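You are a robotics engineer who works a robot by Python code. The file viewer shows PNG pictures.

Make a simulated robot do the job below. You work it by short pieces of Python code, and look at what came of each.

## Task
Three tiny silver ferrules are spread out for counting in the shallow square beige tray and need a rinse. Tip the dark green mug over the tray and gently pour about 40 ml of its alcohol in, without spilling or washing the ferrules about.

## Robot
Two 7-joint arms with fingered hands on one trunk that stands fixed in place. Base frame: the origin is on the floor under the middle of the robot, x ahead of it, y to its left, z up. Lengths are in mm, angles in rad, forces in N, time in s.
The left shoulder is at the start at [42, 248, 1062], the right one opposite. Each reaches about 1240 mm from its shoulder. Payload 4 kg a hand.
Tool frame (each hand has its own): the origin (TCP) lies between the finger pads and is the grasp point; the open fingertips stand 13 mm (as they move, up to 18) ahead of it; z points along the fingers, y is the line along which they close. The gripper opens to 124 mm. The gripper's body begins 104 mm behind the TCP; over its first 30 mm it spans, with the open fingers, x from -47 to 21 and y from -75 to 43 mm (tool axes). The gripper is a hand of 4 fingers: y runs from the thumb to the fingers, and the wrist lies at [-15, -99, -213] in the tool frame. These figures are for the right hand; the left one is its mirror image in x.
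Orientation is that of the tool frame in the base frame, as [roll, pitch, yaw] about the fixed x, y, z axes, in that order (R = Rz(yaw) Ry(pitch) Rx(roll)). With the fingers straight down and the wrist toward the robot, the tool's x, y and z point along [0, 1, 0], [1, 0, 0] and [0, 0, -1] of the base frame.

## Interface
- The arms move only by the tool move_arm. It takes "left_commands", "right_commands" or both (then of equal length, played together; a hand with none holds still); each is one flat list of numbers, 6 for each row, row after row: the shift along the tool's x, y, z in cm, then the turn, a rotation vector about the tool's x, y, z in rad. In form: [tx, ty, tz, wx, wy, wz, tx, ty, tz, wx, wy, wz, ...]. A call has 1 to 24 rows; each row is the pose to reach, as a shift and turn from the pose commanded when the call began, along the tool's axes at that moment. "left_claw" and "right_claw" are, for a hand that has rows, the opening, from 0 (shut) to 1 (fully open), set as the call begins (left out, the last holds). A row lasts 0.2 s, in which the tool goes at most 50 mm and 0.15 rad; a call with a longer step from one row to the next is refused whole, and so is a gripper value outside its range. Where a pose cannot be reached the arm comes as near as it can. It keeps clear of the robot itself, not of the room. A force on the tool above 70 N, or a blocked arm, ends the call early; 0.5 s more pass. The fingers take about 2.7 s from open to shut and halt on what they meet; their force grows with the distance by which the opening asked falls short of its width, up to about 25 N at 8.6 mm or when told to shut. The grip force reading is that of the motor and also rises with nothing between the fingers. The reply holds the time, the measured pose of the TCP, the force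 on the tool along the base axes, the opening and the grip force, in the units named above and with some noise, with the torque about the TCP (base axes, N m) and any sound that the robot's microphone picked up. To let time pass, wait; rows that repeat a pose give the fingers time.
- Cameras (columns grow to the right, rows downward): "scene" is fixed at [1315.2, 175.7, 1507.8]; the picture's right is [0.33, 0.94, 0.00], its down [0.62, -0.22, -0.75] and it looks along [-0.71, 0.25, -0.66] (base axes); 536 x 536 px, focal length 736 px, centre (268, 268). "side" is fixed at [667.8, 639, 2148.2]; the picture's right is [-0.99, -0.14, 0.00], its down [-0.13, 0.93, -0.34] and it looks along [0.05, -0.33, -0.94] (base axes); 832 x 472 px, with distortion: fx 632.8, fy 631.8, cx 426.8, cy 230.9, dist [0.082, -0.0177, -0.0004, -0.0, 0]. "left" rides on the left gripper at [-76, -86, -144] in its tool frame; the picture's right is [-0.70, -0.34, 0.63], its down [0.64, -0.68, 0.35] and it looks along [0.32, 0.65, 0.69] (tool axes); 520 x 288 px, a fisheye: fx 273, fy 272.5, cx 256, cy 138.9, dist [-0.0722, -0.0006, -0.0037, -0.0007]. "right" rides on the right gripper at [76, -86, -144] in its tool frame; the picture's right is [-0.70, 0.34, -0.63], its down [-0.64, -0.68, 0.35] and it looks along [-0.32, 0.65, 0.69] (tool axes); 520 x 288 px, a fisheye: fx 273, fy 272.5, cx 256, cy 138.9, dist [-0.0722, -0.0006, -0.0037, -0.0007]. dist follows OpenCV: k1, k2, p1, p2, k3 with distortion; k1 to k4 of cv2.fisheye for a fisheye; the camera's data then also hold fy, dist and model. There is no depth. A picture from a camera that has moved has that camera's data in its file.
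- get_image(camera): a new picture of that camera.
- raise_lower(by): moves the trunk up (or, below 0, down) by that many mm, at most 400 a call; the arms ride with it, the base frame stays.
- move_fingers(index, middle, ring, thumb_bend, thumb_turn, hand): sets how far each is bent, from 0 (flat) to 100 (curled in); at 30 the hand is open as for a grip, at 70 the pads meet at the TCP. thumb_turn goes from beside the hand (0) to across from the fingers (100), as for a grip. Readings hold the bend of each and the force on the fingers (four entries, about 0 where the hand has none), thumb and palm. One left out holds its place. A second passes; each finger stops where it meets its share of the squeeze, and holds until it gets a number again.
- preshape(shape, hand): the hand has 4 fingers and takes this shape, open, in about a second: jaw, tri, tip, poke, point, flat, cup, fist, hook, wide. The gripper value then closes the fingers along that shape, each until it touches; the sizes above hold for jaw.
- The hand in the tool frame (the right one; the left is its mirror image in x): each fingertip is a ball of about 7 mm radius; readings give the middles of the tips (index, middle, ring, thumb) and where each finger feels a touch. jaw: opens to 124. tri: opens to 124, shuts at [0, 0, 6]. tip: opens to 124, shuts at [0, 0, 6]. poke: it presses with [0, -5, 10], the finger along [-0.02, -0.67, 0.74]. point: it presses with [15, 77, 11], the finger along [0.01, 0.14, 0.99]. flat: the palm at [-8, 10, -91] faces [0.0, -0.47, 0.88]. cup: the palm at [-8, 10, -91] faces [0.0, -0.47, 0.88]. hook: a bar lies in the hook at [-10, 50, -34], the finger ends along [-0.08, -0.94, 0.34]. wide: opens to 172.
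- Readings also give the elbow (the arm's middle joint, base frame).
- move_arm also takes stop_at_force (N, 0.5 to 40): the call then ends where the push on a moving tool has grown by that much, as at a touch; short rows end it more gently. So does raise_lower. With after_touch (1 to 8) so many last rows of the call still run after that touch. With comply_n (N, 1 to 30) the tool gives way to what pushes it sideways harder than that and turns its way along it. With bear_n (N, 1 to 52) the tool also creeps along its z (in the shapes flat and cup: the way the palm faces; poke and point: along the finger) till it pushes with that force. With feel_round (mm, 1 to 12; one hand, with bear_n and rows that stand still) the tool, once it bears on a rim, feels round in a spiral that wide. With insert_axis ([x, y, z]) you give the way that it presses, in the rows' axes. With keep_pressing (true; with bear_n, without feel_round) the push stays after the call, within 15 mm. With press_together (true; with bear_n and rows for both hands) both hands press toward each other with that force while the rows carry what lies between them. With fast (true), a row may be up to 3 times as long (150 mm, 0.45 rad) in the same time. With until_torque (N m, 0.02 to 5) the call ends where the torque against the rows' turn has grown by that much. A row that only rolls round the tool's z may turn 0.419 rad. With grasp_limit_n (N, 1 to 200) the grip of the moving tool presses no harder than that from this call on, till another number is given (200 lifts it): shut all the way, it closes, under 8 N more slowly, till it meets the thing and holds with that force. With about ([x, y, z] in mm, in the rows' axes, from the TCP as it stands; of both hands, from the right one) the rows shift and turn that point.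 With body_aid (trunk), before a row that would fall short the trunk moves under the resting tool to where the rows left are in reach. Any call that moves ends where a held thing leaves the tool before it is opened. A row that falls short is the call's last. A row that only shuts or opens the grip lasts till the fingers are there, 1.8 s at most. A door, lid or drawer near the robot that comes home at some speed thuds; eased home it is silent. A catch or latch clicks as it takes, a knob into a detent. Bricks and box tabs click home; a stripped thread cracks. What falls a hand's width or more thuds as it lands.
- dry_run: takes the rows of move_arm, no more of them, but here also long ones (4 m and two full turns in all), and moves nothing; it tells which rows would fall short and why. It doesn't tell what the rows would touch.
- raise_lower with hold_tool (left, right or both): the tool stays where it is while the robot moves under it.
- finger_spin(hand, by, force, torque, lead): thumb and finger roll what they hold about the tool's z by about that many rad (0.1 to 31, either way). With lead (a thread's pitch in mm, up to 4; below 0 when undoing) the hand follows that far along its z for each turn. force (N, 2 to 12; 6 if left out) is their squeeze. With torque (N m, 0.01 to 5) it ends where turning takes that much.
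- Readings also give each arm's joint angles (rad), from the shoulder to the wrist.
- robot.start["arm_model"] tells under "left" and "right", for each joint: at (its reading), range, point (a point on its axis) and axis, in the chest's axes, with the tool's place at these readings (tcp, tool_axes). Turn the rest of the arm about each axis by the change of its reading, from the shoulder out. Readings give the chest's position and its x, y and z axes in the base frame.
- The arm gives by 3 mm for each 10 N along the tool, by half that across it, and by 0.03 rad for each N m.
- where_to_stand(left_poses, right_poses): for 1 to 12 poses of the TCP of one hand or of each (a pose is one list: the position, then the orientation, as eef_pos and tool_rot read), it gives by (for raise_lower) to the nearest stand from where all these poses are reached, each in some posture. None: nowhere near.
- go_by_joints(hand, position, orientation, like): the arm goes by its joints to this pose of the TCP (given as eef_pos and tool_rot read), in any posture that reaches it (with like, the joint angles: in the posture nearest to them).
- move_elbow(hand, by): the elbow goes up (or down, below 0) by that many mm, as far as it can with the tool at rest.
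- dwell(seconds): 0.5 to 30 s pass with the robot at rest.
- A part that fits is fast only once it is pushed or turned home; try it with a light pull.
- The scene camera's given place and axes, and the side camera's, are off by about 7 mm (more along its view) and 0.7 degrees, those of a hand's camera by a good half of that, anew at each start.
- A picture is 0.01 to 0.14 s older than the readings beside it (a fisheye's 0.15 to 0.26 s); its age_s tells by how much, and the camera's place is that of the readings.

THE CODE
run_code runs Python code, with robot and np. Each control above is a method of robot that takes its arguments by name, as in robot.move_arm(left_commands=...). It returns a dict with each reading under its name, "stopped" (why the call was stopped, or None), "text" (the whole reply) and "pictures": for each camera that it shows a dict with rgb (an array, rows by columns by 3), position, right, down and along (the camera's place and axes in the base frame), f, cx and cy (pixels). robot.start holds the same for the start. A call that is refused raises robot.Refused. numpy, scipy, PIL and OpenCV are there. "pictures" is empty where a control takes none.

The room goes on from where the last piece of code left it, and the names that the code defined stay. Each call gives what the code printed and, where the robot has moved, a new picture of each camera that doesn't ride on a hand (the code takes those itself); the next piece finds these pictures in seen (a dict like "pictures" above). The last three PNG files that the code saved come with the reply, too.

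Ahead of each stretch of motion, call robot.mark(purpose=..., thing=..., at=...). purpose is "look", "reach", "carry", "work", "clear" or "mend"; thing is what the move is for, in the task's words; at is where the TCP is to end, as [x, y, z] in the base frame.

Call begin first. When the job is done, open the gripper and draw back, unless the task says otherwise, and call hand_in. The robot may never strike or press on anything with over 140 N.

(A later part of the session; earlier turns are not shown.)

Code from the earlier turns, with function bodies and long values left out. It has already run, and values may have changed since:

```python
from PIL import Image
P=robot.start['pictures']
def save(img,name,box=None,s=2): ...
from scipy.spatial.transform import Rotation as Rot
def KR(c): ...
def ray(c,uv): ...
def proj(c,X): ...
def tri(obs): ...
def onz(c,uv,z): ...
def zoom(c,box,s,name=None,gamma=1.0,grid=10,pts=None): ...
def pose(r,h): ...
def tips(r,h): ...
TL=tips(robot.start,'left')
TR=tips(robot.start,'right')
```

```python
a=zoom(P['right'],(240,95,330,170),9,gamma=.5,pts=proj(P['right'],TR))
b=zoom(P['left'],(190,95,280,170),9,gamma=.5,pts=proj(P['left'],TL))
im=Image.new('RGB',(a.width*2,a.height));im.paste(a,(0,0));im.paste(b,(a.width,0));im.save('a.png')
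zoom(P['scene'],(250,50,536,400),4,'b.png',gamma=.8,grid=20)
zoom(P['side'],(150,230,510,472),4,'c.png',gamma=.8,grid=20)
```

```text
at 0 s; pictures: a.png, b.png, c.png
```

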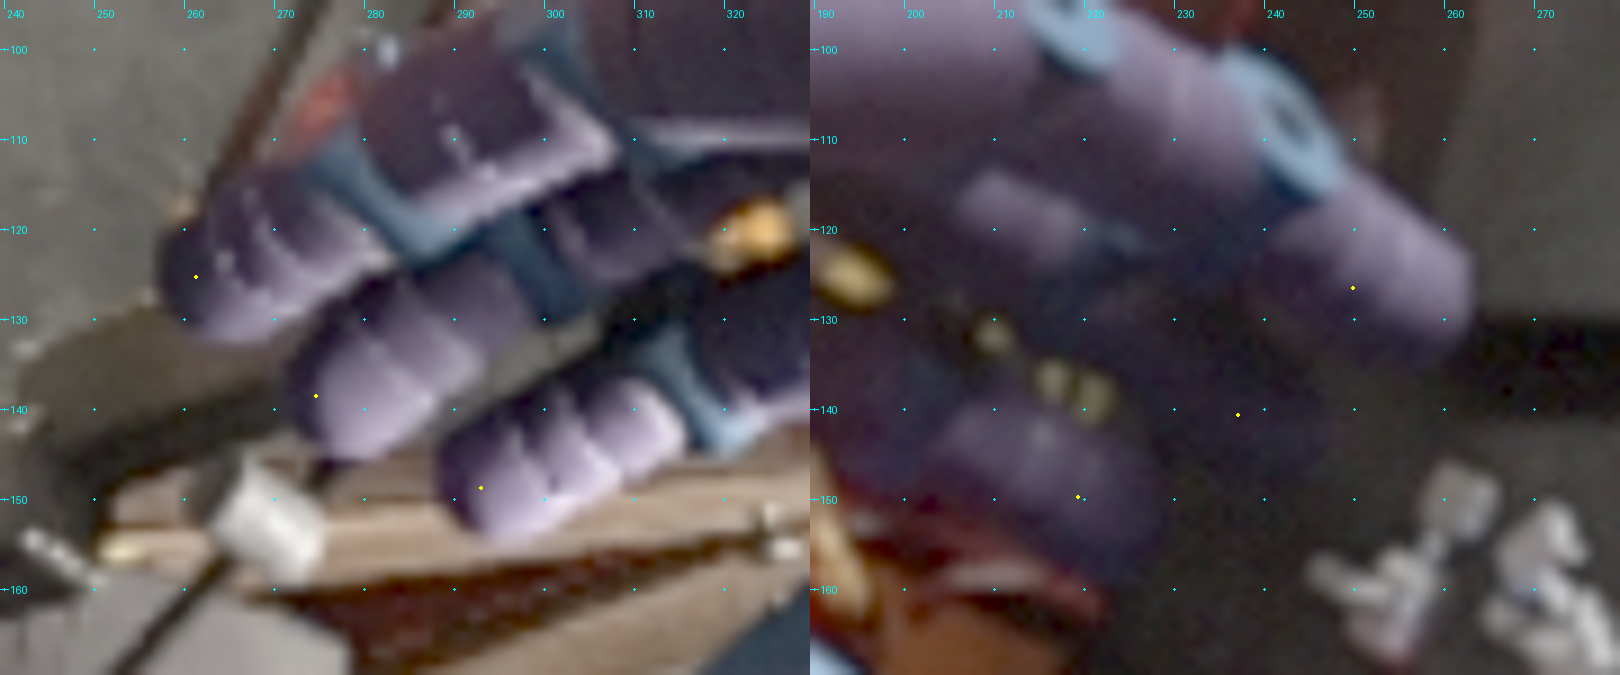

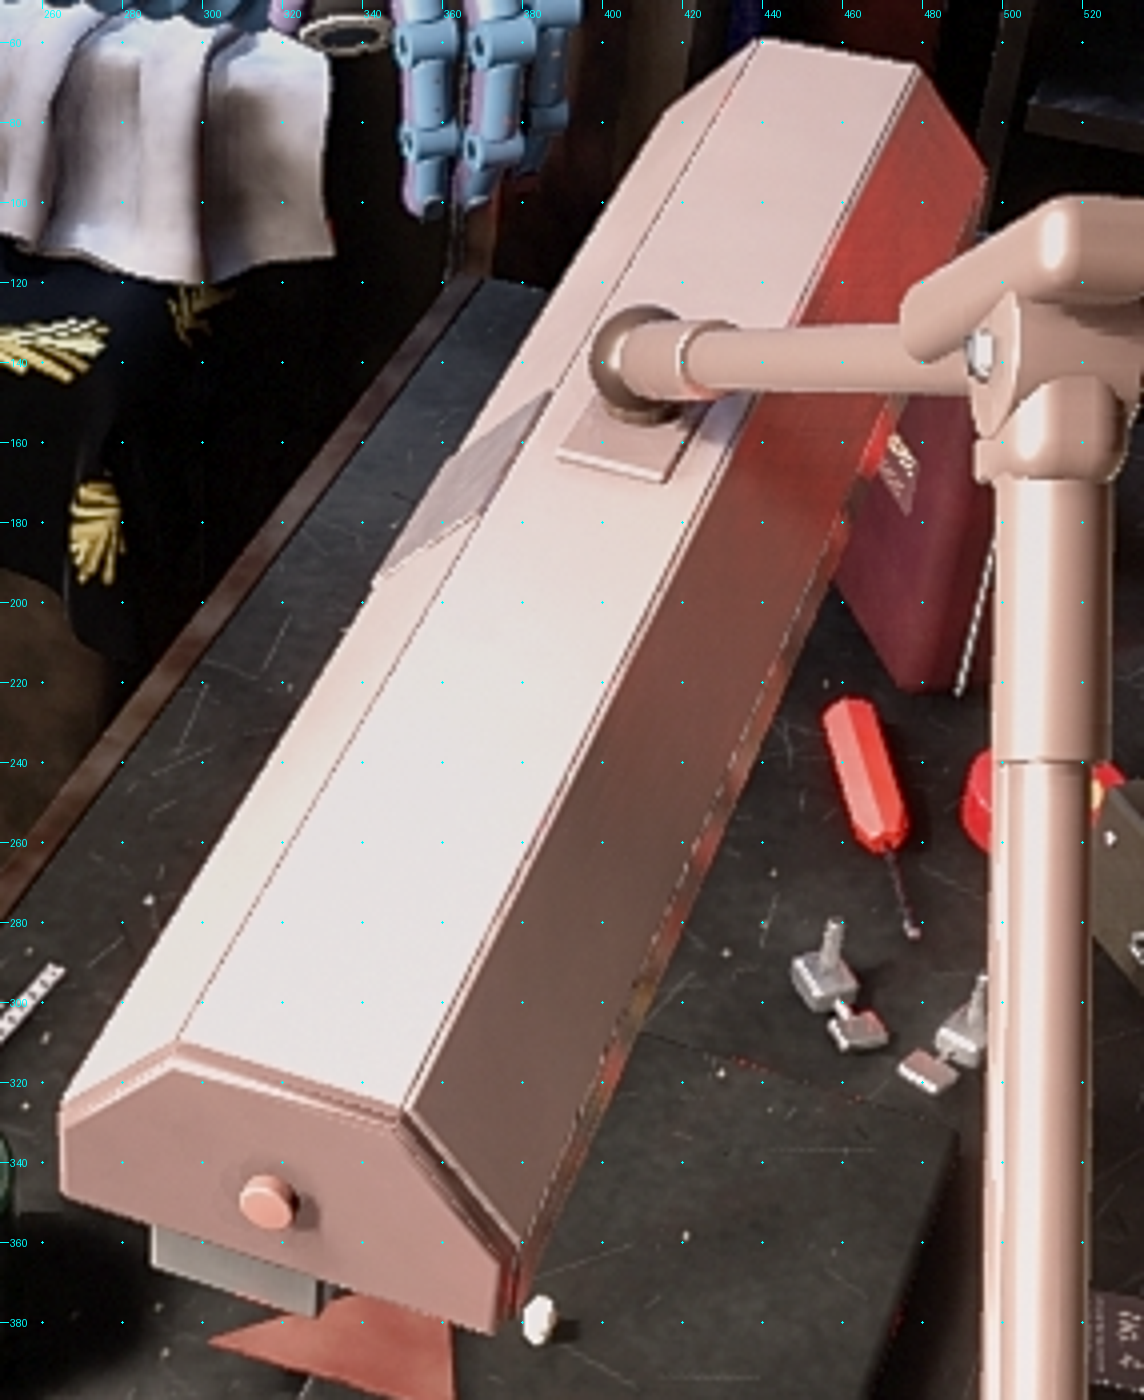

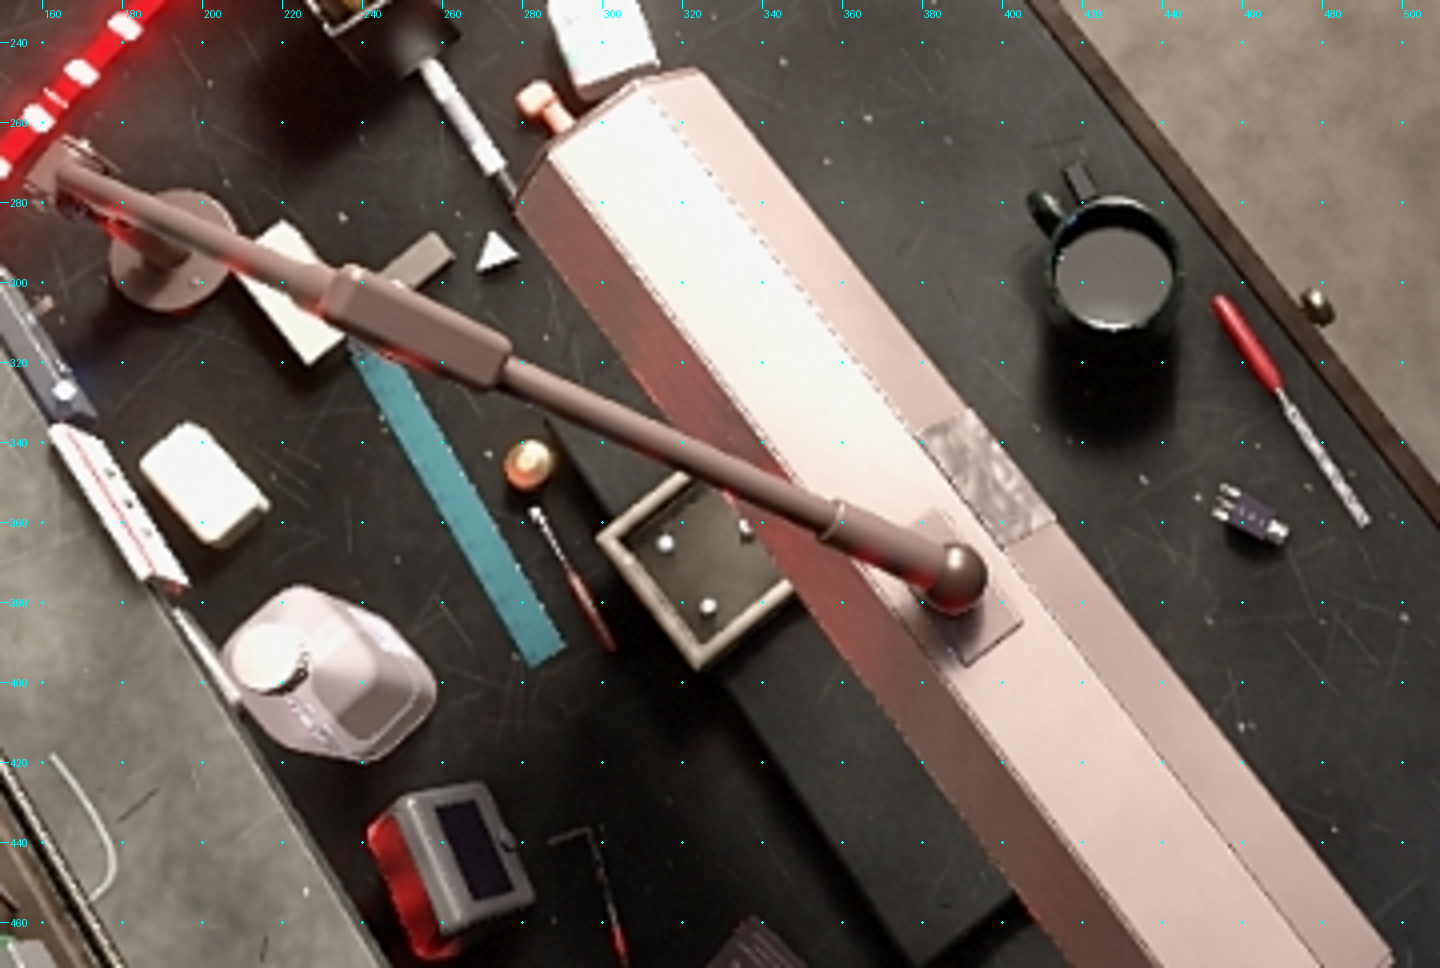

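```python
from scipy.optimize import least_squares
OBS={
'F1':dict(scene=(397.1,439.6),side=(335.6,361.3),left=(294.8,35.2),right=(28,17)),
'F2':dict(scene=(435.3,437.8),side=(326.5,380.9),left=(280,45.7),right=(25.8,5.8)),
'F3':dict(scene=(425.5,464.5),side=(315.8,365.2),left=(283.2,33.1),right=(38.9,5.0)),
'A':dict(scene=(390,404),left=(297.5,45),right=(12.5,21.3)),
'B':dict(scene=(457.5,425),side=(324.2,393.5),left=(269.3,51)),
'C':dict(scene=(441.5,481),side=(301.3,364),left=(275.5,27)),
'D':dict(scene=(371,456.5),left=(301,19.8),right=(41.3,18.3)),
'heart':dict(scene=(352.2,442.6),left=(315.3,28.7),right=(29.2,35.6)),
'tri1':dict(scene=(363.3,403.2),left=(314.2,47.8),right=(7.8,39.5)),
'tri2':dict(scene=(301.5,385),left=(348.3,40.3)),
'file':dict(scene=(264,291.5),side=(491.3,360.5),left=(412,115.5)),
'filer':dict(side=(453.8,303.6),left=(415,43.5)),
's1':dict(scene=(194.7,504.3),side=(366.5,259),right=(75,97.1)),
's2':dict(scene=(223.3,510.7),side=(356.2,269.9),right=(72.8,82.4)),
's3':dict(scene=(189.3,468.5),side=(386.5,264.5),right=(57.5,111.7)),
's4':dict(scene=(124.2,505.3),side=(383,230),right=(92,131.7)),
's5':dict(scene=(118.9,519),side=(377.3,225.6),right=(100,129.3)),
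's6':dict(scene=(263.8,494.3),right=(58,69)),
's7':dict(side=(345.4,245),right=(101,88.8)),
's8':dict(scene=(171,419),right=(33.6,142),side=(420.2,267.5)),
's9':dict(scene=(286.7,274.5),side=(500.5,383.8)),
'pick':dict(scene=(302.6,423),right=(17.3,67.6),left=(345,33)),
'L1':dict(scene=(294,310),side=(309,249.5)),
'L2':dict(scene=(351,326),side=(287,266.5)),
'L3':dict(scene=(264.5,326),side=(324,246.5)),
'L4':dict(scene=(379.5,361.5),side=(278.5,281)),
'T1':dict(scene=(369.5,177),side=(378.7,338)),
'T2':dict(scene=(342.5,195),side=(392.5,331.7)),
'T3':dict(scene=(387.5,146.5),side=(400.5,366.2)),
'ball':dict(scene=(411,140),side=(387.6,373.7)),
'L5':dict(scene=(415.5,78),side=(497.5,469.5)),
'mugc':dict(scene=(223.7,343.7),side=(427.9,295.3),left=(382.8,6.5)),
}
TABLE=['s1','s2','s3','s4','s5','s6','s7','s8','s9']
ANCH=[('scene',TL[0],(355.3,99.3),1),('scene',TL[1],(367.3,97.3),1),('scene',TL[3],(321.3,53.3),1),
('side',TR[0],(394.3,100.3),1),('side',TR[3],(467.8,105.2),1),('side',P['left']['position'],(645.5,393.5),2.5),
('right',TR[0],(265,124.5),1.5),('right',TR[1],(279.3,137.7),1.5),('right',TR[2],(295.7,147.2),1.5),
('left',TL[0],(254.5,127),1.5),('left',TL[1],(240,141),2),('left',TL[2],(220.5,151),2)]
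CN=['scene','side','left','right']
def adj(c,d):
    c=dict(c);K,R=KR(c);R2=Rot.from_rotvec(d[3:]).as_matrix()@R
    c['position']=np.array(c['position'],float)+R.T@d[:3];c['right'],c['down'],c['along']=R2;return c
names=list(OBS)
X0=np.array([tri([(P[c],uv) for c,uv in OBS[n].items()])[0] for n in names])
SIG={'scene':[4,4,7,.008,.008,.008],'side':[4,4,7,.008,.008,.008],'left':[2.5,2.5,4,.005,.005,.005],'right':[2.5,2.5,4,.005,.005,.005]}
def res(x):
    cs={c:adj(P[c],x[6*i:6*i+6]) for i,c in enumerate(CN)};zt=x[24];X=x[25:].reshape(-1,3);r=[]
    for i,c in enumerate(CN): r+=list(x[6*i:6*i+6]/SIG[c])
    for n,Xi in zip(names,X):
        s=1.2 if n[0] in 'LTABCDbm' else .5
        for c,uv in OBS[n].items(): r+=list((proj(cs[c],Xi)[0]-uv)/s)
        if n in TABLE: r.append((Xi[2]-zt)/.5)
    for c,Xa,uv,s in ANCH: r+=list((proj(cs[c],Xa)[0]-uv)/s)
    return np.array(r)
x0=np.r_[np.zeros(24),750,X0.ravel()]
s=least_squares(res,x0,loss='soft_l1',x_scale=np.r_[np.concatenate([SIG[c] for c in CN]),np.ones(1+X0.size)*3])
x=s.x;np.set_printoptions(precision=3,suppress=True,linewidth=160)
DC={c:x[6*i:6*i+6] for i,c in enumerate(CN)};print(DC,'table',x[24],s.cost)
CS={c:adj(P[c],DC[c]) for c in CN}
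PT=dict(zip(names,x[25:].reshape(-1,3)))
for n in names: print(n,PT[n].round(1),{c:(proj(CS[c],PT[n])[0]-uv).round(1).tolist() for c,uv in OBS[n].items()})
for c,Xa,uv,s_ in ANCH: print(c,(proj(CS[c],Xa)[0]-uv).round(1))
```

```text
{'scene': array([-1.349,  0.15 ,  7.232, -0.007,  0.003, -0.006]), 'side': array([ 1.439,  0.734,  5.712,  0.002, -0.003,  0.002]), 'left': array([-2.174, -0.839,  6.356,  0.002,  0.004,  0.001]), 'right': array([-1.717,  1.088, -3.741, -0.   ,  0.005,  0.001])} table 763.5143922384827 13.300303206342459
F1 [876.2 478.9 798.3] {'scene': [0.1, 0.1], 'side': [0.6, -0.5], 'left': [-0.1, 0.3], 'right': [0.0, -0.4]}
F2 [888.  521.7 797.6] {'scene': [-0.1, 0.1], 'side': [0.1, -0.1], 'left': [-0.2, 0.1], 'right': [-0.1, -0.1]}
F3 [916.4 493.6 797.9] {'scene': [-0.1, 0.1], 'side': [0.0, -0.0], 'left': [-0.1, 0.1], 'right': [-0.2, -0.3]}
A [833.  490.6 807.3] {'scene': [0.4, -0.1], 'left': [0.0, -0.5], 'right': [0.1, 0.9]}
B [887.  548.6 808.6] {'scene': [-0.5, -0.1], 'side': [-0.6, 0.3], 'left': [-0.2, 0.2]}
C [945.5 496.  807. ] {'scene': [-0.0, -0.1], 'side': [-0.3, -0.2], 'left': [0.0, 0.4]}
D [893.  437.5 808.2] {'scene': [0.4, 0.1], 'left': [0.5, -0.9], 'right': [-0.5, 0.2]}
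heart [856.1 432.3 787.8] {'scene': [0.0, 0.1], 'left': [0.1, -0.1], 'right': [-0.4, -0.1]}
tri1 [808.5 468.6 788.8] {'scene': [0.2, -0.0], 'left': [0.3, -0.2], 'right': [-0.0, 0.0]}
tri2 [756.1 407.8 788.1] {'scene': [-0.0, 0.0], 'left': [-0.1, 0.0]}
file [552.7 427.4 763.9] {'scene': [-0.2, -0.0], 'side': [-0.2, 0.2], 'left': [-0.1, 0.0]}
filer [648.  317.1 772. ] {'side': [-0.0, 0.0], 'left': [0.0, -0.0]}
s1 [857.6 241.3 763.6] {'scene': [0.1, -0.0], 'side': [-0.0, 0.1], 'right': [0.2, 0.2]}
s2 [875.9 269.3 763.5] {'scene': [0.2, -0.0], 'side': [0.1, -0.1], 'right': [0.1, 0.1]}
s3 [810.4 247.2 763.5] {'scene': [-0.0, -0.0], 'side': [0.1, -0.0], 'right': [0.1, -0.1]}
s4 [832.5 166.5 763.5] {'scene': [0.1, -0.1], 'side': [-0.2, 0.0], 'right': [0.1, 0.2]}
s5 [847.3 157.8 763.5] {'scene': [0.0, -0.0], 'side': [-0.2, 0.0], 'right': [0.1, 0.2]}
s6 [871.4 318.3 763.5] {'scene': [0.0, -0.0], 'right': [0.1, 0.1]}
s7 [911.2 215.1 763.5] {'side': [-0.0, 0.1], 'right': [0.0, 0.1]}
s8 [733.7 243.6 763.5] {'scene': [-0.1, 0.0], 'right': [-0.0, -0.1], 'side': [0.1, 0.1]}
s9 [528.1 472.5 763.5] {'scene': [-0.1, -0.0], 'side': [-0.1, 0.1]}
pick [798.2 393.5 769.8] {'scene': [0.0, 0.1], 'right': [-0.2, 0.1], 'left': [-0.0, -0.1]}
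L1 [ 914.7  332.5 1089.2] {'scene': [-0.2, -0.0], 'side': [-0.3, 0.3]}
L2 [ 946.   368.4 1088.7] {'scene': [-0.3, -0.1], 'side': [-0.5, 0.6]}
L3 [ 896.   313.7 1059.3] {'scene': [0.0, 0.0], 'side': [0.0, -0.0]}
L4 [ 963.   388.2 1057.7] {'scene': [-0.2, -0.0], 'side': [-0.3, 0.4]}
T1 [ 768.   467.6 1093.3] {'scene': [-0.0, -0.0], 'side': [-0.0, 0.0]}
T2 [ 749.3  448.7 1063.7] {'scene': [0.0, 0.0], 'side': [0.0, -0.0]}
T3 [ 725.1  508.1 1094.9] {'scene': [-0.1, -0.0], 'side': [-0.1, 0.1]}
ball [ 742.7  524.2 1109.4] {'scene': [-0.0, -0.0], 'side': [-0.0, 0.0]}
L5 [ 549.2  638.3 1067.1] {'scene': [0.9, 0.1], 'side': [0.7, -0.8]}
mugc [705.5 323.5 842.7] {'scene': [-0.5, -0.1], 'side': [-0.2, -0.2], 'left': [-0.7, 0.7]}
scene [0.1 0. ]
scene [-0.4  0.6]
scene [ 0.1 -0.6]
side [0.8 0.3]
side [-0.  -0.7]
side [1.  0.4]
right [-0.3 -0.3]
right [-1.5 -0.4]
right [-0.   0.2]
left [-1.  -0.4]
left [0.2 0.1]
left [ 1.4 -0.5]
at 0 s; pictures: none, as the robot has not moved
```

```python
def circ(c,r,z,n=72): 
    t=np.linspace(0,2*np.pi,n,endpoint=False);return np.c_[c[0]+r*np.cos(t),c[1]+r*np.sin(t),np.full(n,z)]
# average several still pictures to cut the grain
def avg(cam,n=8):
    ims=[]
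    for i in range(n):
        r=robot.get_image(camera=cam); c=r['pictures'][cam]; ims.append(c['rgb'].astype(float))
    c=dict(c);c['rgb']=np.mean(ims,0).astype(np.uint8);c['rgbf']=np.mean(ims,0);return c,r
S0,r=avg('scene',4);D0,r=avg('side',4)
print(r['t'])
S0=adj(S0,DC['scene']);D0=adj(D0,DC['side'])
mc=(705.5,323.5)
pts=np.r_[circ(mc,37,843),circ(mc,33.5,843),circ(mc,33.5,795),circ(mc,30,763.5)]
zoom(S0,(185,312,265,412),14,'a.png',gamma=.5,pts=proj(S0,pts))
zoom(D0,(400,268,455,330),20,'b.png',gamma=.45,pts=proj(D0,pts))
zoom(S0,(185,312,265,412),14,'c.png',gamma=.4,grid=0)
```

```text
Traceback (most recent call last):
  File "code9", line 11, in <module>
    print(r['t'])
          ~^^^^^
KeyError: 't'
at 0 s; pictures: none, as the robot has not moved
```

```python
print(r.keys(),r['text'])
S0=adj(S0,DC['scene']);D0=adj(D0,DC['side'])
mc=(705.5,323.5)
pts=np.r_[circ(mc,37,843),circ(mc,33.5,843),circ(mc,33.5,795),circ(mc,30,763.5)]
zoom(S0,(185,312,265,412),14,'a.png',gamma=.5,pts=proj(S0,pts))
zoom(D0,(400,268,455,330),20,'b.png',gamma=.45,pts=proj(D0,pts))
zoom(S0,(185,312,265,412),14,'c.png',gamma=.4,grid=0)
```

```text
dict_keys(['stopped', 'text', 'taken', 'pictures']) taken
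at 0 s; pictures: a.png, b.png, c.png
```

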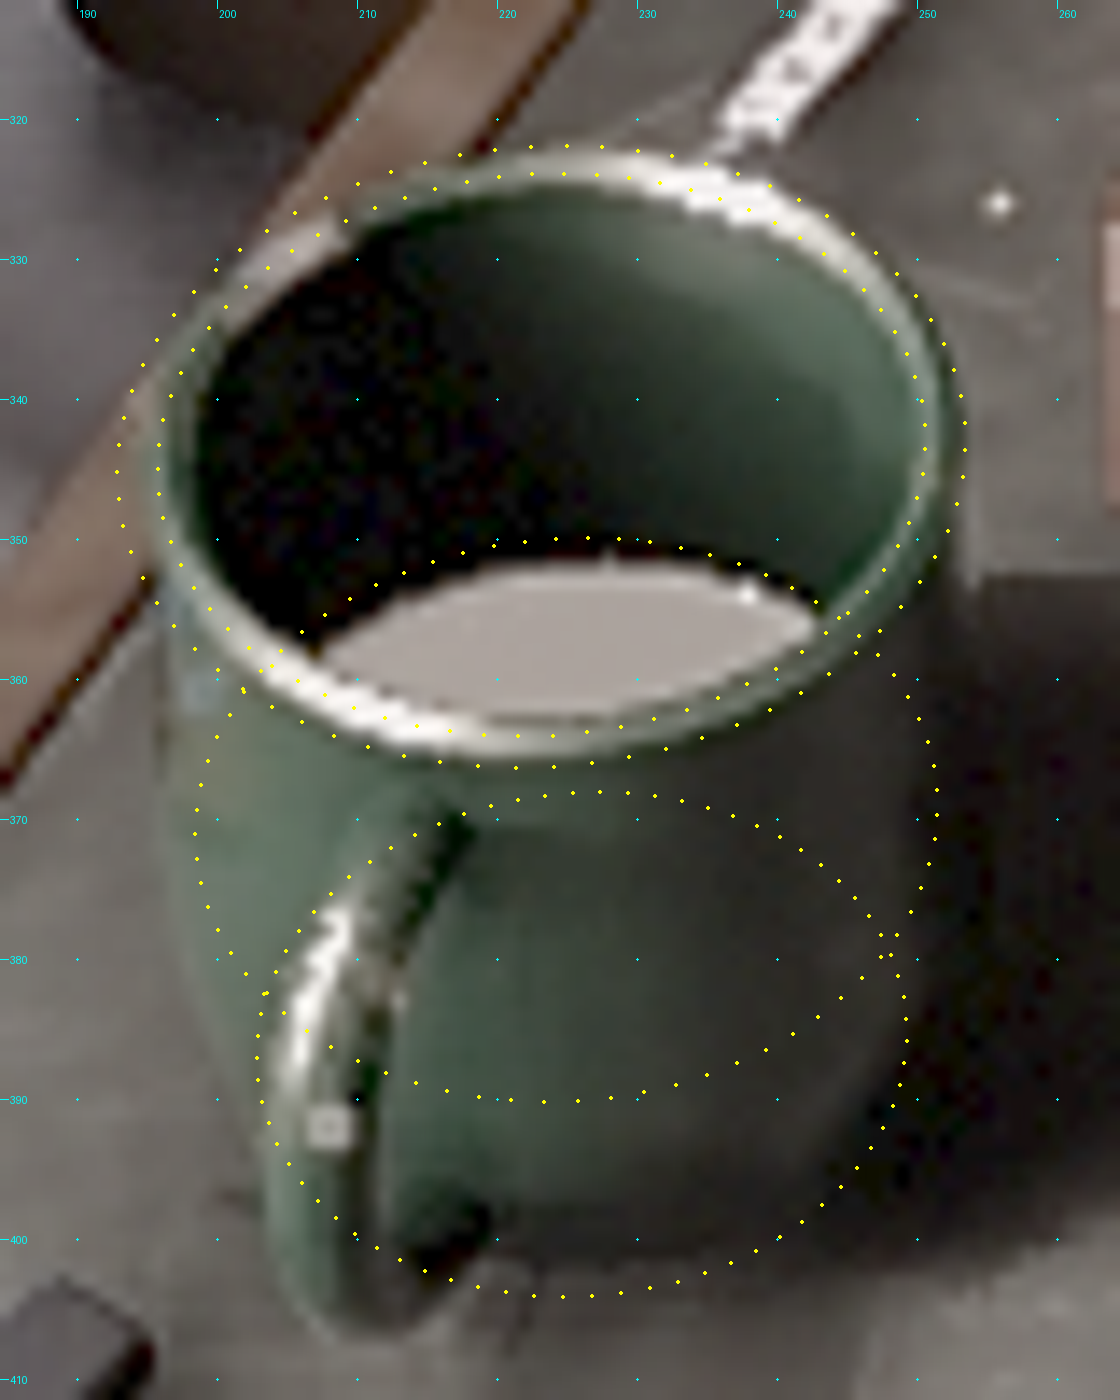

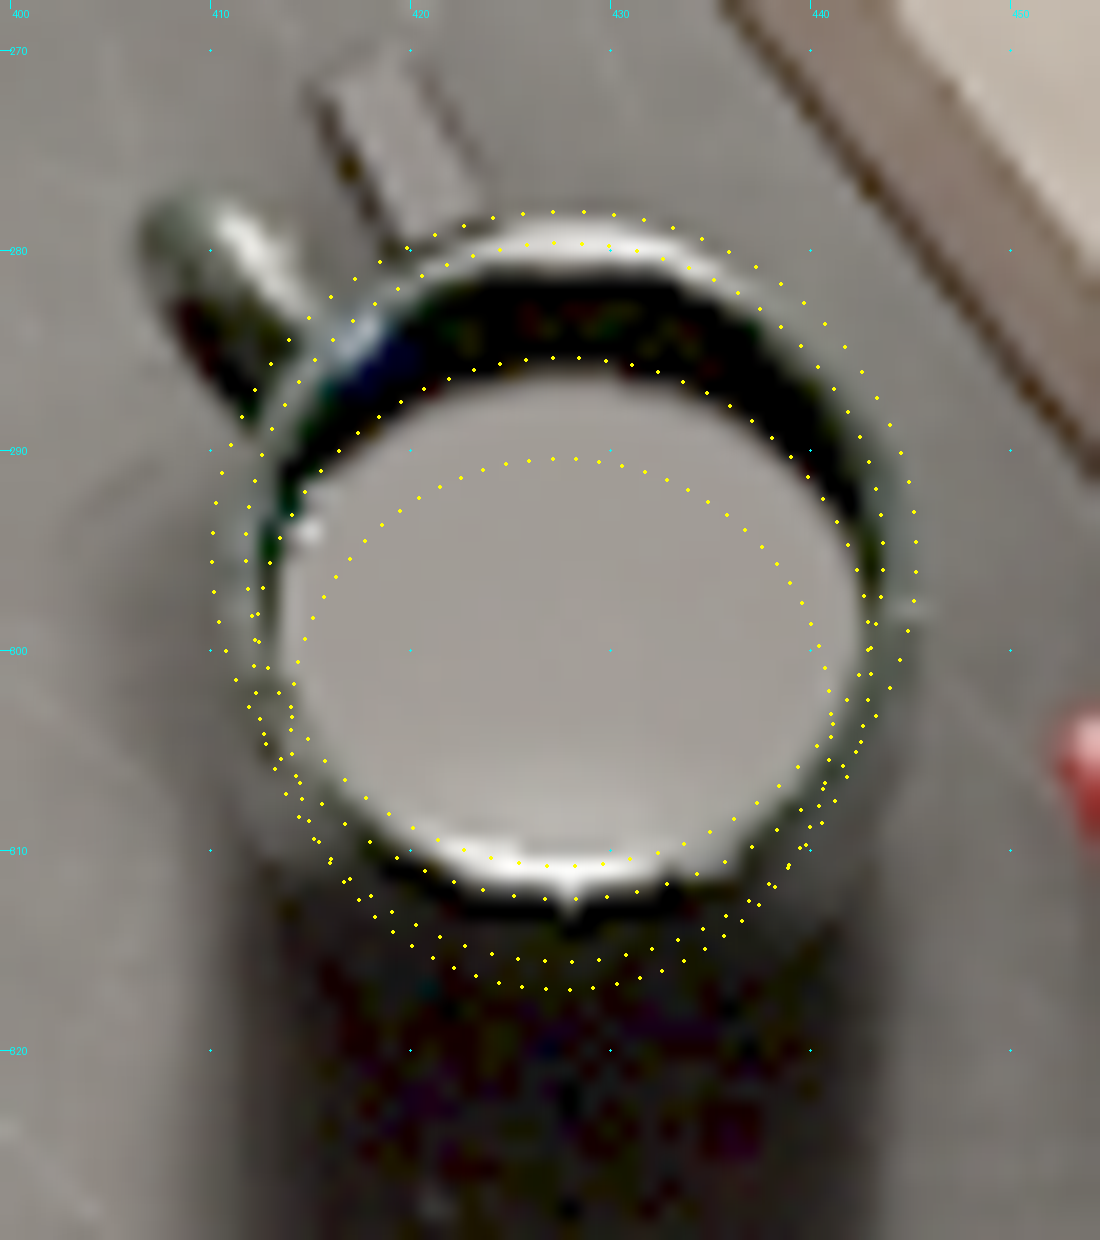

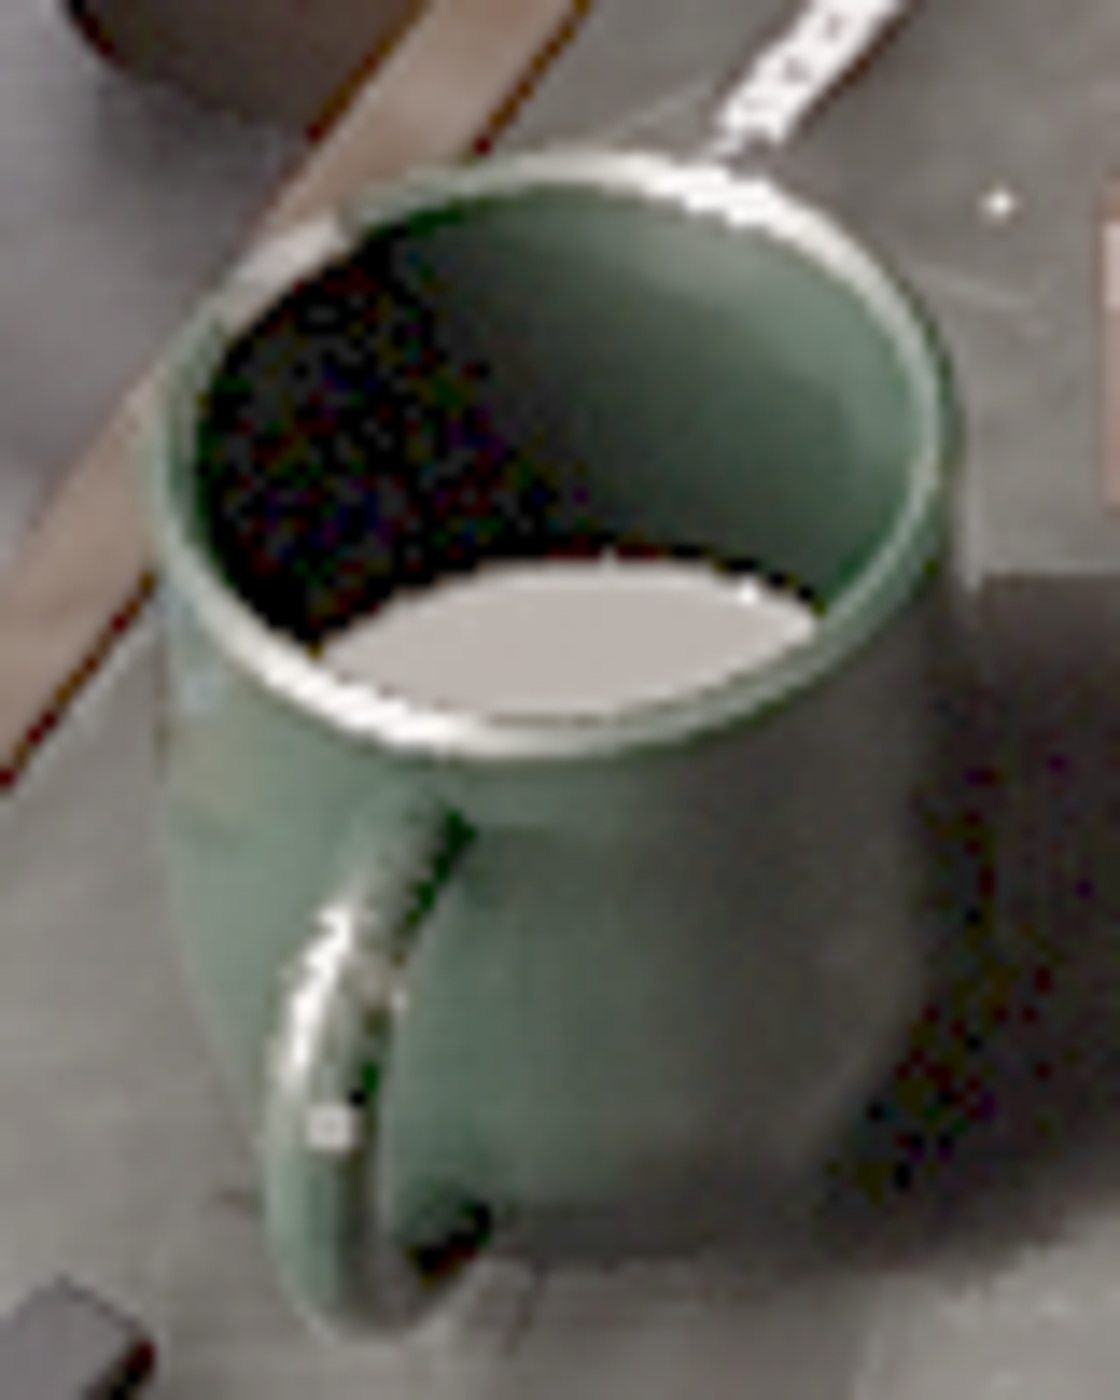

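```python
from scipy.ndimage import map_coordinates
def samp(c,uv,lin=False):
    g=c['rgb'].astype(float).mean(2)
    return map_coordinates(g,[uv[...,1],uv[...,0]],order=3)
# radial profiles of the rim and the liquid edge
def radial(c,cen,z,ang,rs):
    X=np.c_[cen[0]+rs*np.cos(ang),cen[1]+rs*np.sin(ang),np.full(len(rs),z)]
    return samp(c,proj(c,X))
rs=np.arange(26,42,.1)
liq={}
for nm,c,angs in (('scene',S0,np.arange(125,196,5)),('side',D0,np.arange(-170,-10,8))):
    L=[]
    for a in np.radians(angs):
        v=radial(c,mc,795,a,rs); hi=v[:20].mean(); lo=v[55:110].min(); k=np.argmax(v<(hi+lo)/2)
        if 20<k<110: L.append(proj(c,[mc[0]+rs[k]*np.cos(a),mc[1]+rs[k]*np.sin(a),795])[0])
    liq[nm]=np.array(L);print(nm,len(L))
rim={'scene':[(196.3,345),(197.7,337),(202,332),(206.5,328),(216,324.3),(225,323.3),(233,324.2),(239,326.3),(245,330),(249.5,335.3),(251.2,342),(250.2,348),(246,355),(240,359.5),(232,362.7),(223,364.2),(215,363.5),(208,361),(202,357),(198,351)],
'side':[(428,279.6),(433,280.3),(422,280.7),(417.8,284),(413.5,289.5),(411.7,296),(413,303),(417,308),(423,310.3),(428,310.9),(435,309.8),(440,306),(443.5,299),(443.3,291),(438.5,283.5)]}
def cres(c,uv,cen,r,z): 
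    X=np.array([onz(c,p,z) for p in uv]);return np.hypot(X[:,0]-cen[0],X[:,1]-cen[1])-r
def f(p):
    return np.r_[cres(S0,rim['scene'],p[:2],p[2],p[3]),cres(D0,rim['side'],p[:2],p[2],p[3]),cres(S0,liq['scene'],p[:2],p[4],p[5]),cres(D0,liq['side'],p[:2],p[4],p[5])]
s=least_squares(f,[705.5,323.5,34,843,32,795],loss='soft_l1',f_scale=.4);print(s.x,np.std(s.fun))
mugfit=s.x
print('handle',tri([(S0,(207.5,392)),(D0,(408.6,279.6))]),onz(D0,(407.2,278.2),805),onz(D0,(414,286.5),825))
print('edge',[onz(D0,p,763.5).round() for p in [(383,200),(425.5,255),(469,310),(519,374)]],[onz(D0,p,763.5).round() for p in [(391,200),(433,255)]])
zoom(P['side'],(640,400,832,472),7,'a.png',gamma=.5)
zoom(P['scene'],(90,0,400,330),4,'b.png',gamma=.55,grid=20)
```

```text
scene 15
side 20
[705.102 324.296  33.91  842.969  32.963 791.229] 0.5628348073777637
handle (array([751.9, 289.2, 817.9]), [0.2, 0.2]) [756.359 283.341 805.   ] [737.797 304.708 825.   ]
edge [array([845.,  93., 764.]), array([726., 212., 764.]), array([613., 325., 764.]), array([491., 446., 764.])] [array([826.,  90., 764.]), array([709., 210., 764.])]
at 0 s; pictures: a.png, b.png
```

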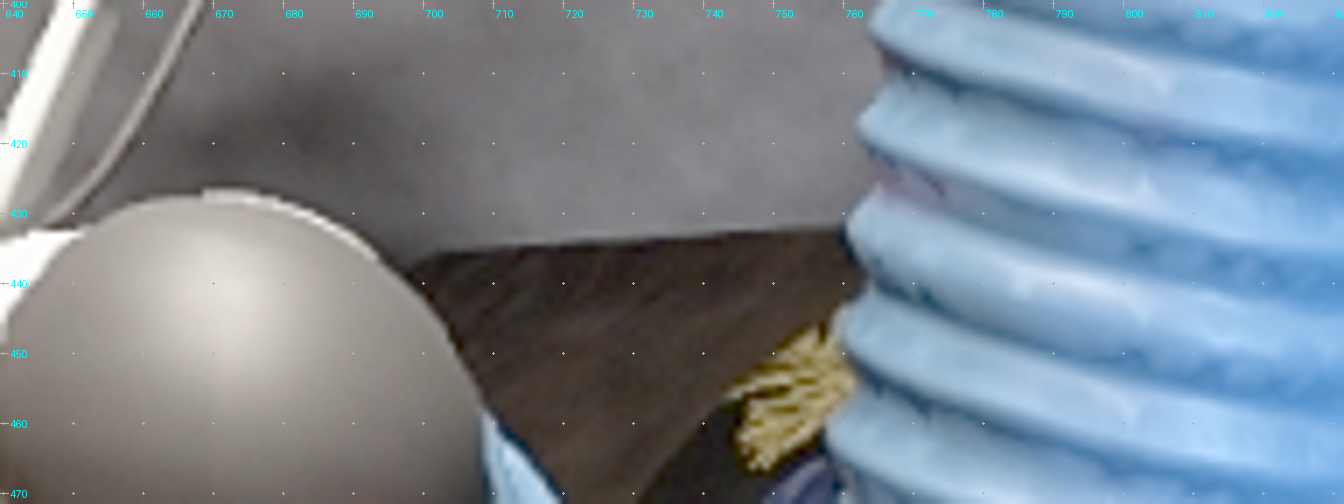

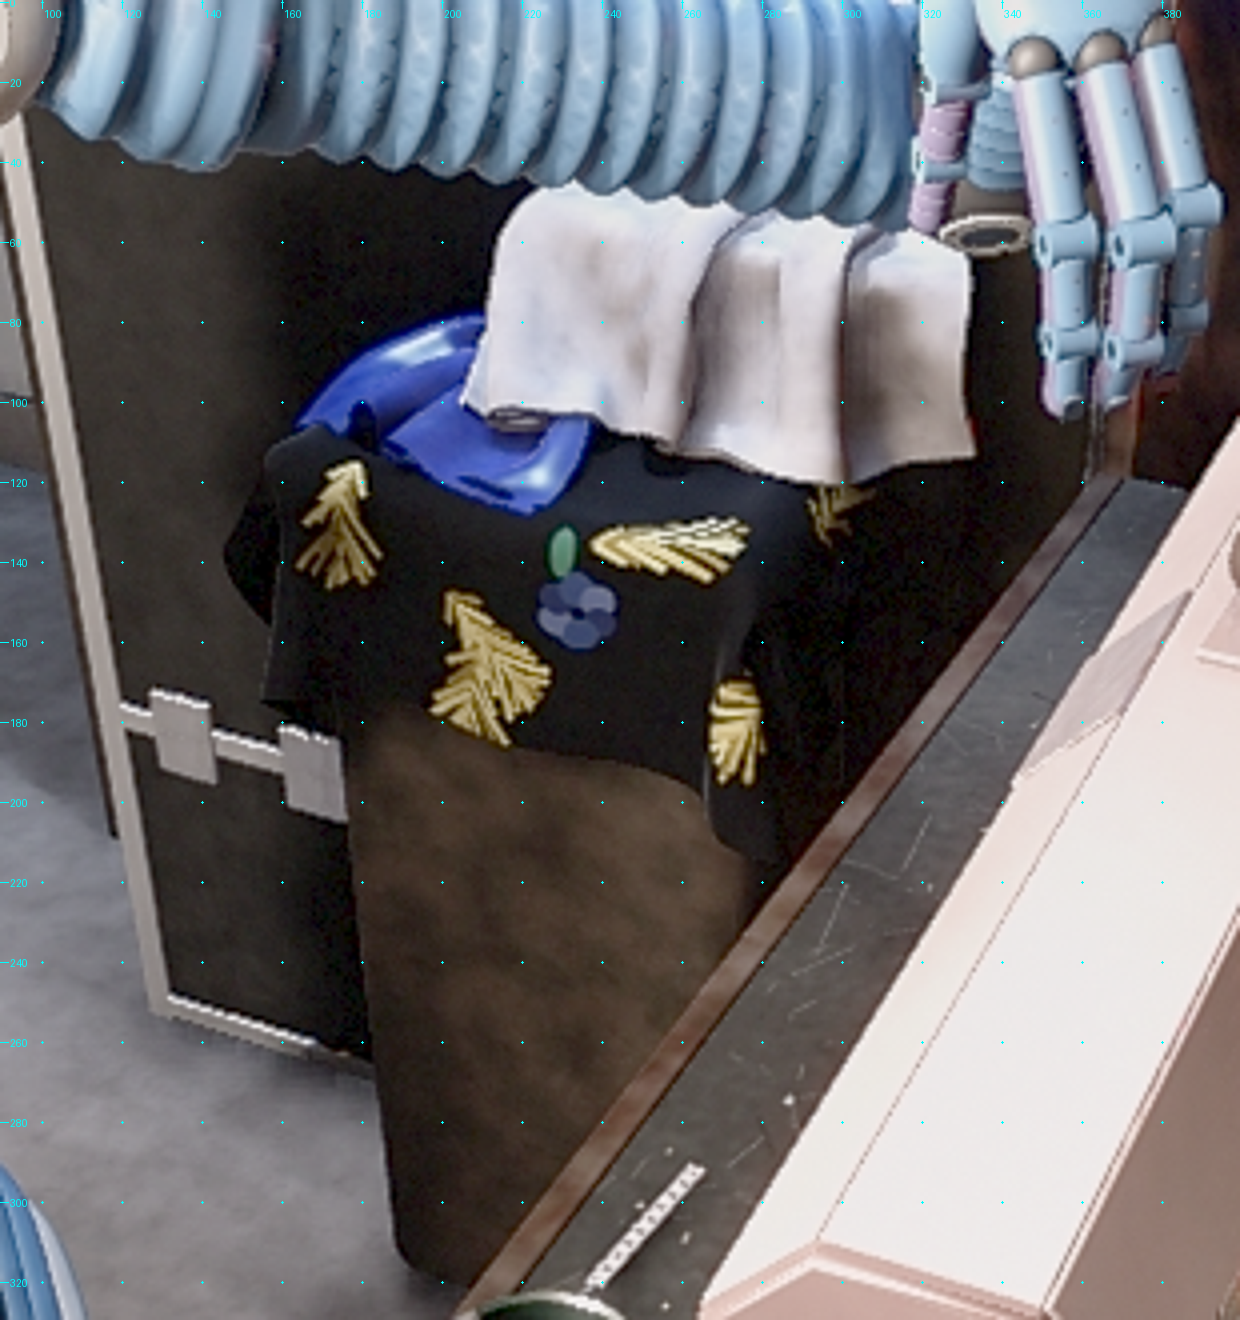

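```python
print('hamper',tri([(S0,(212,168)),(D0,(753,457))]),tri([(S0,(234,150)),(D0,(754,470))]), onz(S0,(130,253),0))
for n,uv in dict(lb1=(264.5,348),lb2=(373,383),box1=(287,366),box2=(329,378.5)).items():
    o,d=ray(S0,uv); 
    # end plane of the lamp
    nrm=PT['L3']-PT['L5'];nrm[2]=0;nrm/=np.linalg.norm(nrm)
    off=0 if n[0]=='l' else -10
    t=((PT['L3']-o)@nrm+off)/(d@nrm);print(n,(o+d*t).round())
print('far end',[onz(S0,p,z).round() for p,z in (((439,59),1098),((479,65),1098),((496,93),1067))])
print('platform',[onz(S0,p,787).round() for p in ((275,492),(410,309),(489,332),(425,510))])
AM=robot.start['arm_model']['left']
AT=np.array(AM['at']);AP=np.array(AM['point']);AX=np.array(AM['axis']);AX/=np.linalg.norm(AX,axis=1)[:,None];RNG=np.array(AM['range'])
def orth(R): U,_,Vt=np.linalg.svd(R);return U@Vt
T0=np.array(AM['tcp']);R0=orth(np.array(AM['tool_axes']).T)
CH=(np.array(robot.start['chest position']),orth(np.array(robot.start['chest axes']).T))
def fk(q,ch=None):
    ch=ch or CH
    R=ch[1].copy();t=ch[0].copy();pts=[];axs=[]
    for i in range(7):
        pts.append(R@AP[i]+t);axs.append(R@AX[i])
        Ri=Rot.from_rotvec(AX[i]*(q[i]-AT[i])).as_matrix()
        t=t+R@(AP[i]-Ri@AP[i]);R=R@Ri
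    return R@T0+t,R@R0,np.array(pts),np.array(axs)
print(fk(AT)[:3])
def Rg(psi,phi):
    psi,phi=np.radians([psi,phi]);z=np.array([np.cos(psi)*np.cos(phi),np.sin(psi)*np.cos(phi),-np.sin(phi)]);y=np.array([-np.sin(psi),np.cos(psi),0]);return np.c_[np.cross(y,z),y,z]
def rows(p0,R0_,poses):
    out=[]
    for p,R in poses: out+=list(R0_.T@(p-p0)/10)+list(Rot.from_matrix(R0_.T@R).as_rotvec())
    return [float(v) for v in out]
p0,Rs=pose(robot.start,'left')
r=robot.dry_run(left_commands=rows(p0,Rs,[(np.array([500,450,950.]),Rg(-75,50)),(np.array([705,324,812.]),Rg(-65,20))]))
print(r)
```

```text
hamper (array([-78.1, 519.6, 569.1]), [3.4, 3.4]) (array([-46.4, 557.3, 629.8]), [4.0, 4.0]) [-543.889  343.339    0.   ]
lb1 [ 896.  313. 1032.]
lb2 [ 963.  385. 1032.]
box1 [ 900.  333. 1006.]
box2 [ 927.  362. 1008.]
far end [array([ 567.,  656., 1098.]), array([ 598.,  694., 1098.]), array([ 618.,  712., 1067.])]
platform [array([887., 326., 787.]), array([678., 600., 787.]), array([754., 679., 787.]), array([961., 471., 787.])]
(array([ 439.826,  577.4  , 1041.261]), array([[-0.001,  1.   ,  0.003],
       [ 1.   ,  0.001,  0.002],
       [ 0.002,  0.003, -1.   ]]), array([[  42.013,  163.202, 1061.437],
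       [  41.927,  248.502, 1061.477],
       [  33.553,  395.334, 1009.374],
       [  40.443,  747.625,  911.14 ],
       [ 146.675,  720.029, 1024.549],
       [ 340.046,  591.839, 1254.236],
       [ 373.268,  592.012, 1210.371]]))
{'stopped': None, 'text': 'every row is in reach\nleft fingertips at the last pose, as now bent (base frame): [[771.0, 345.0, 820.0], [768.0, 351.0, 804.0], [765.0, 361.0, 790.0], [643.0, 293.0, 814.0]]', 'every row is in reach': '', 'left fingertips at the last pose, as now bent (base frame)': [[771.0, 345.0, 820.0], [768.0, 351.0, 804.0], [765.0, 361.0, 790.0], [643.0, 293.0, 814.0]], 'pictures': {}}
at 0 s; pictures: scene, side
```

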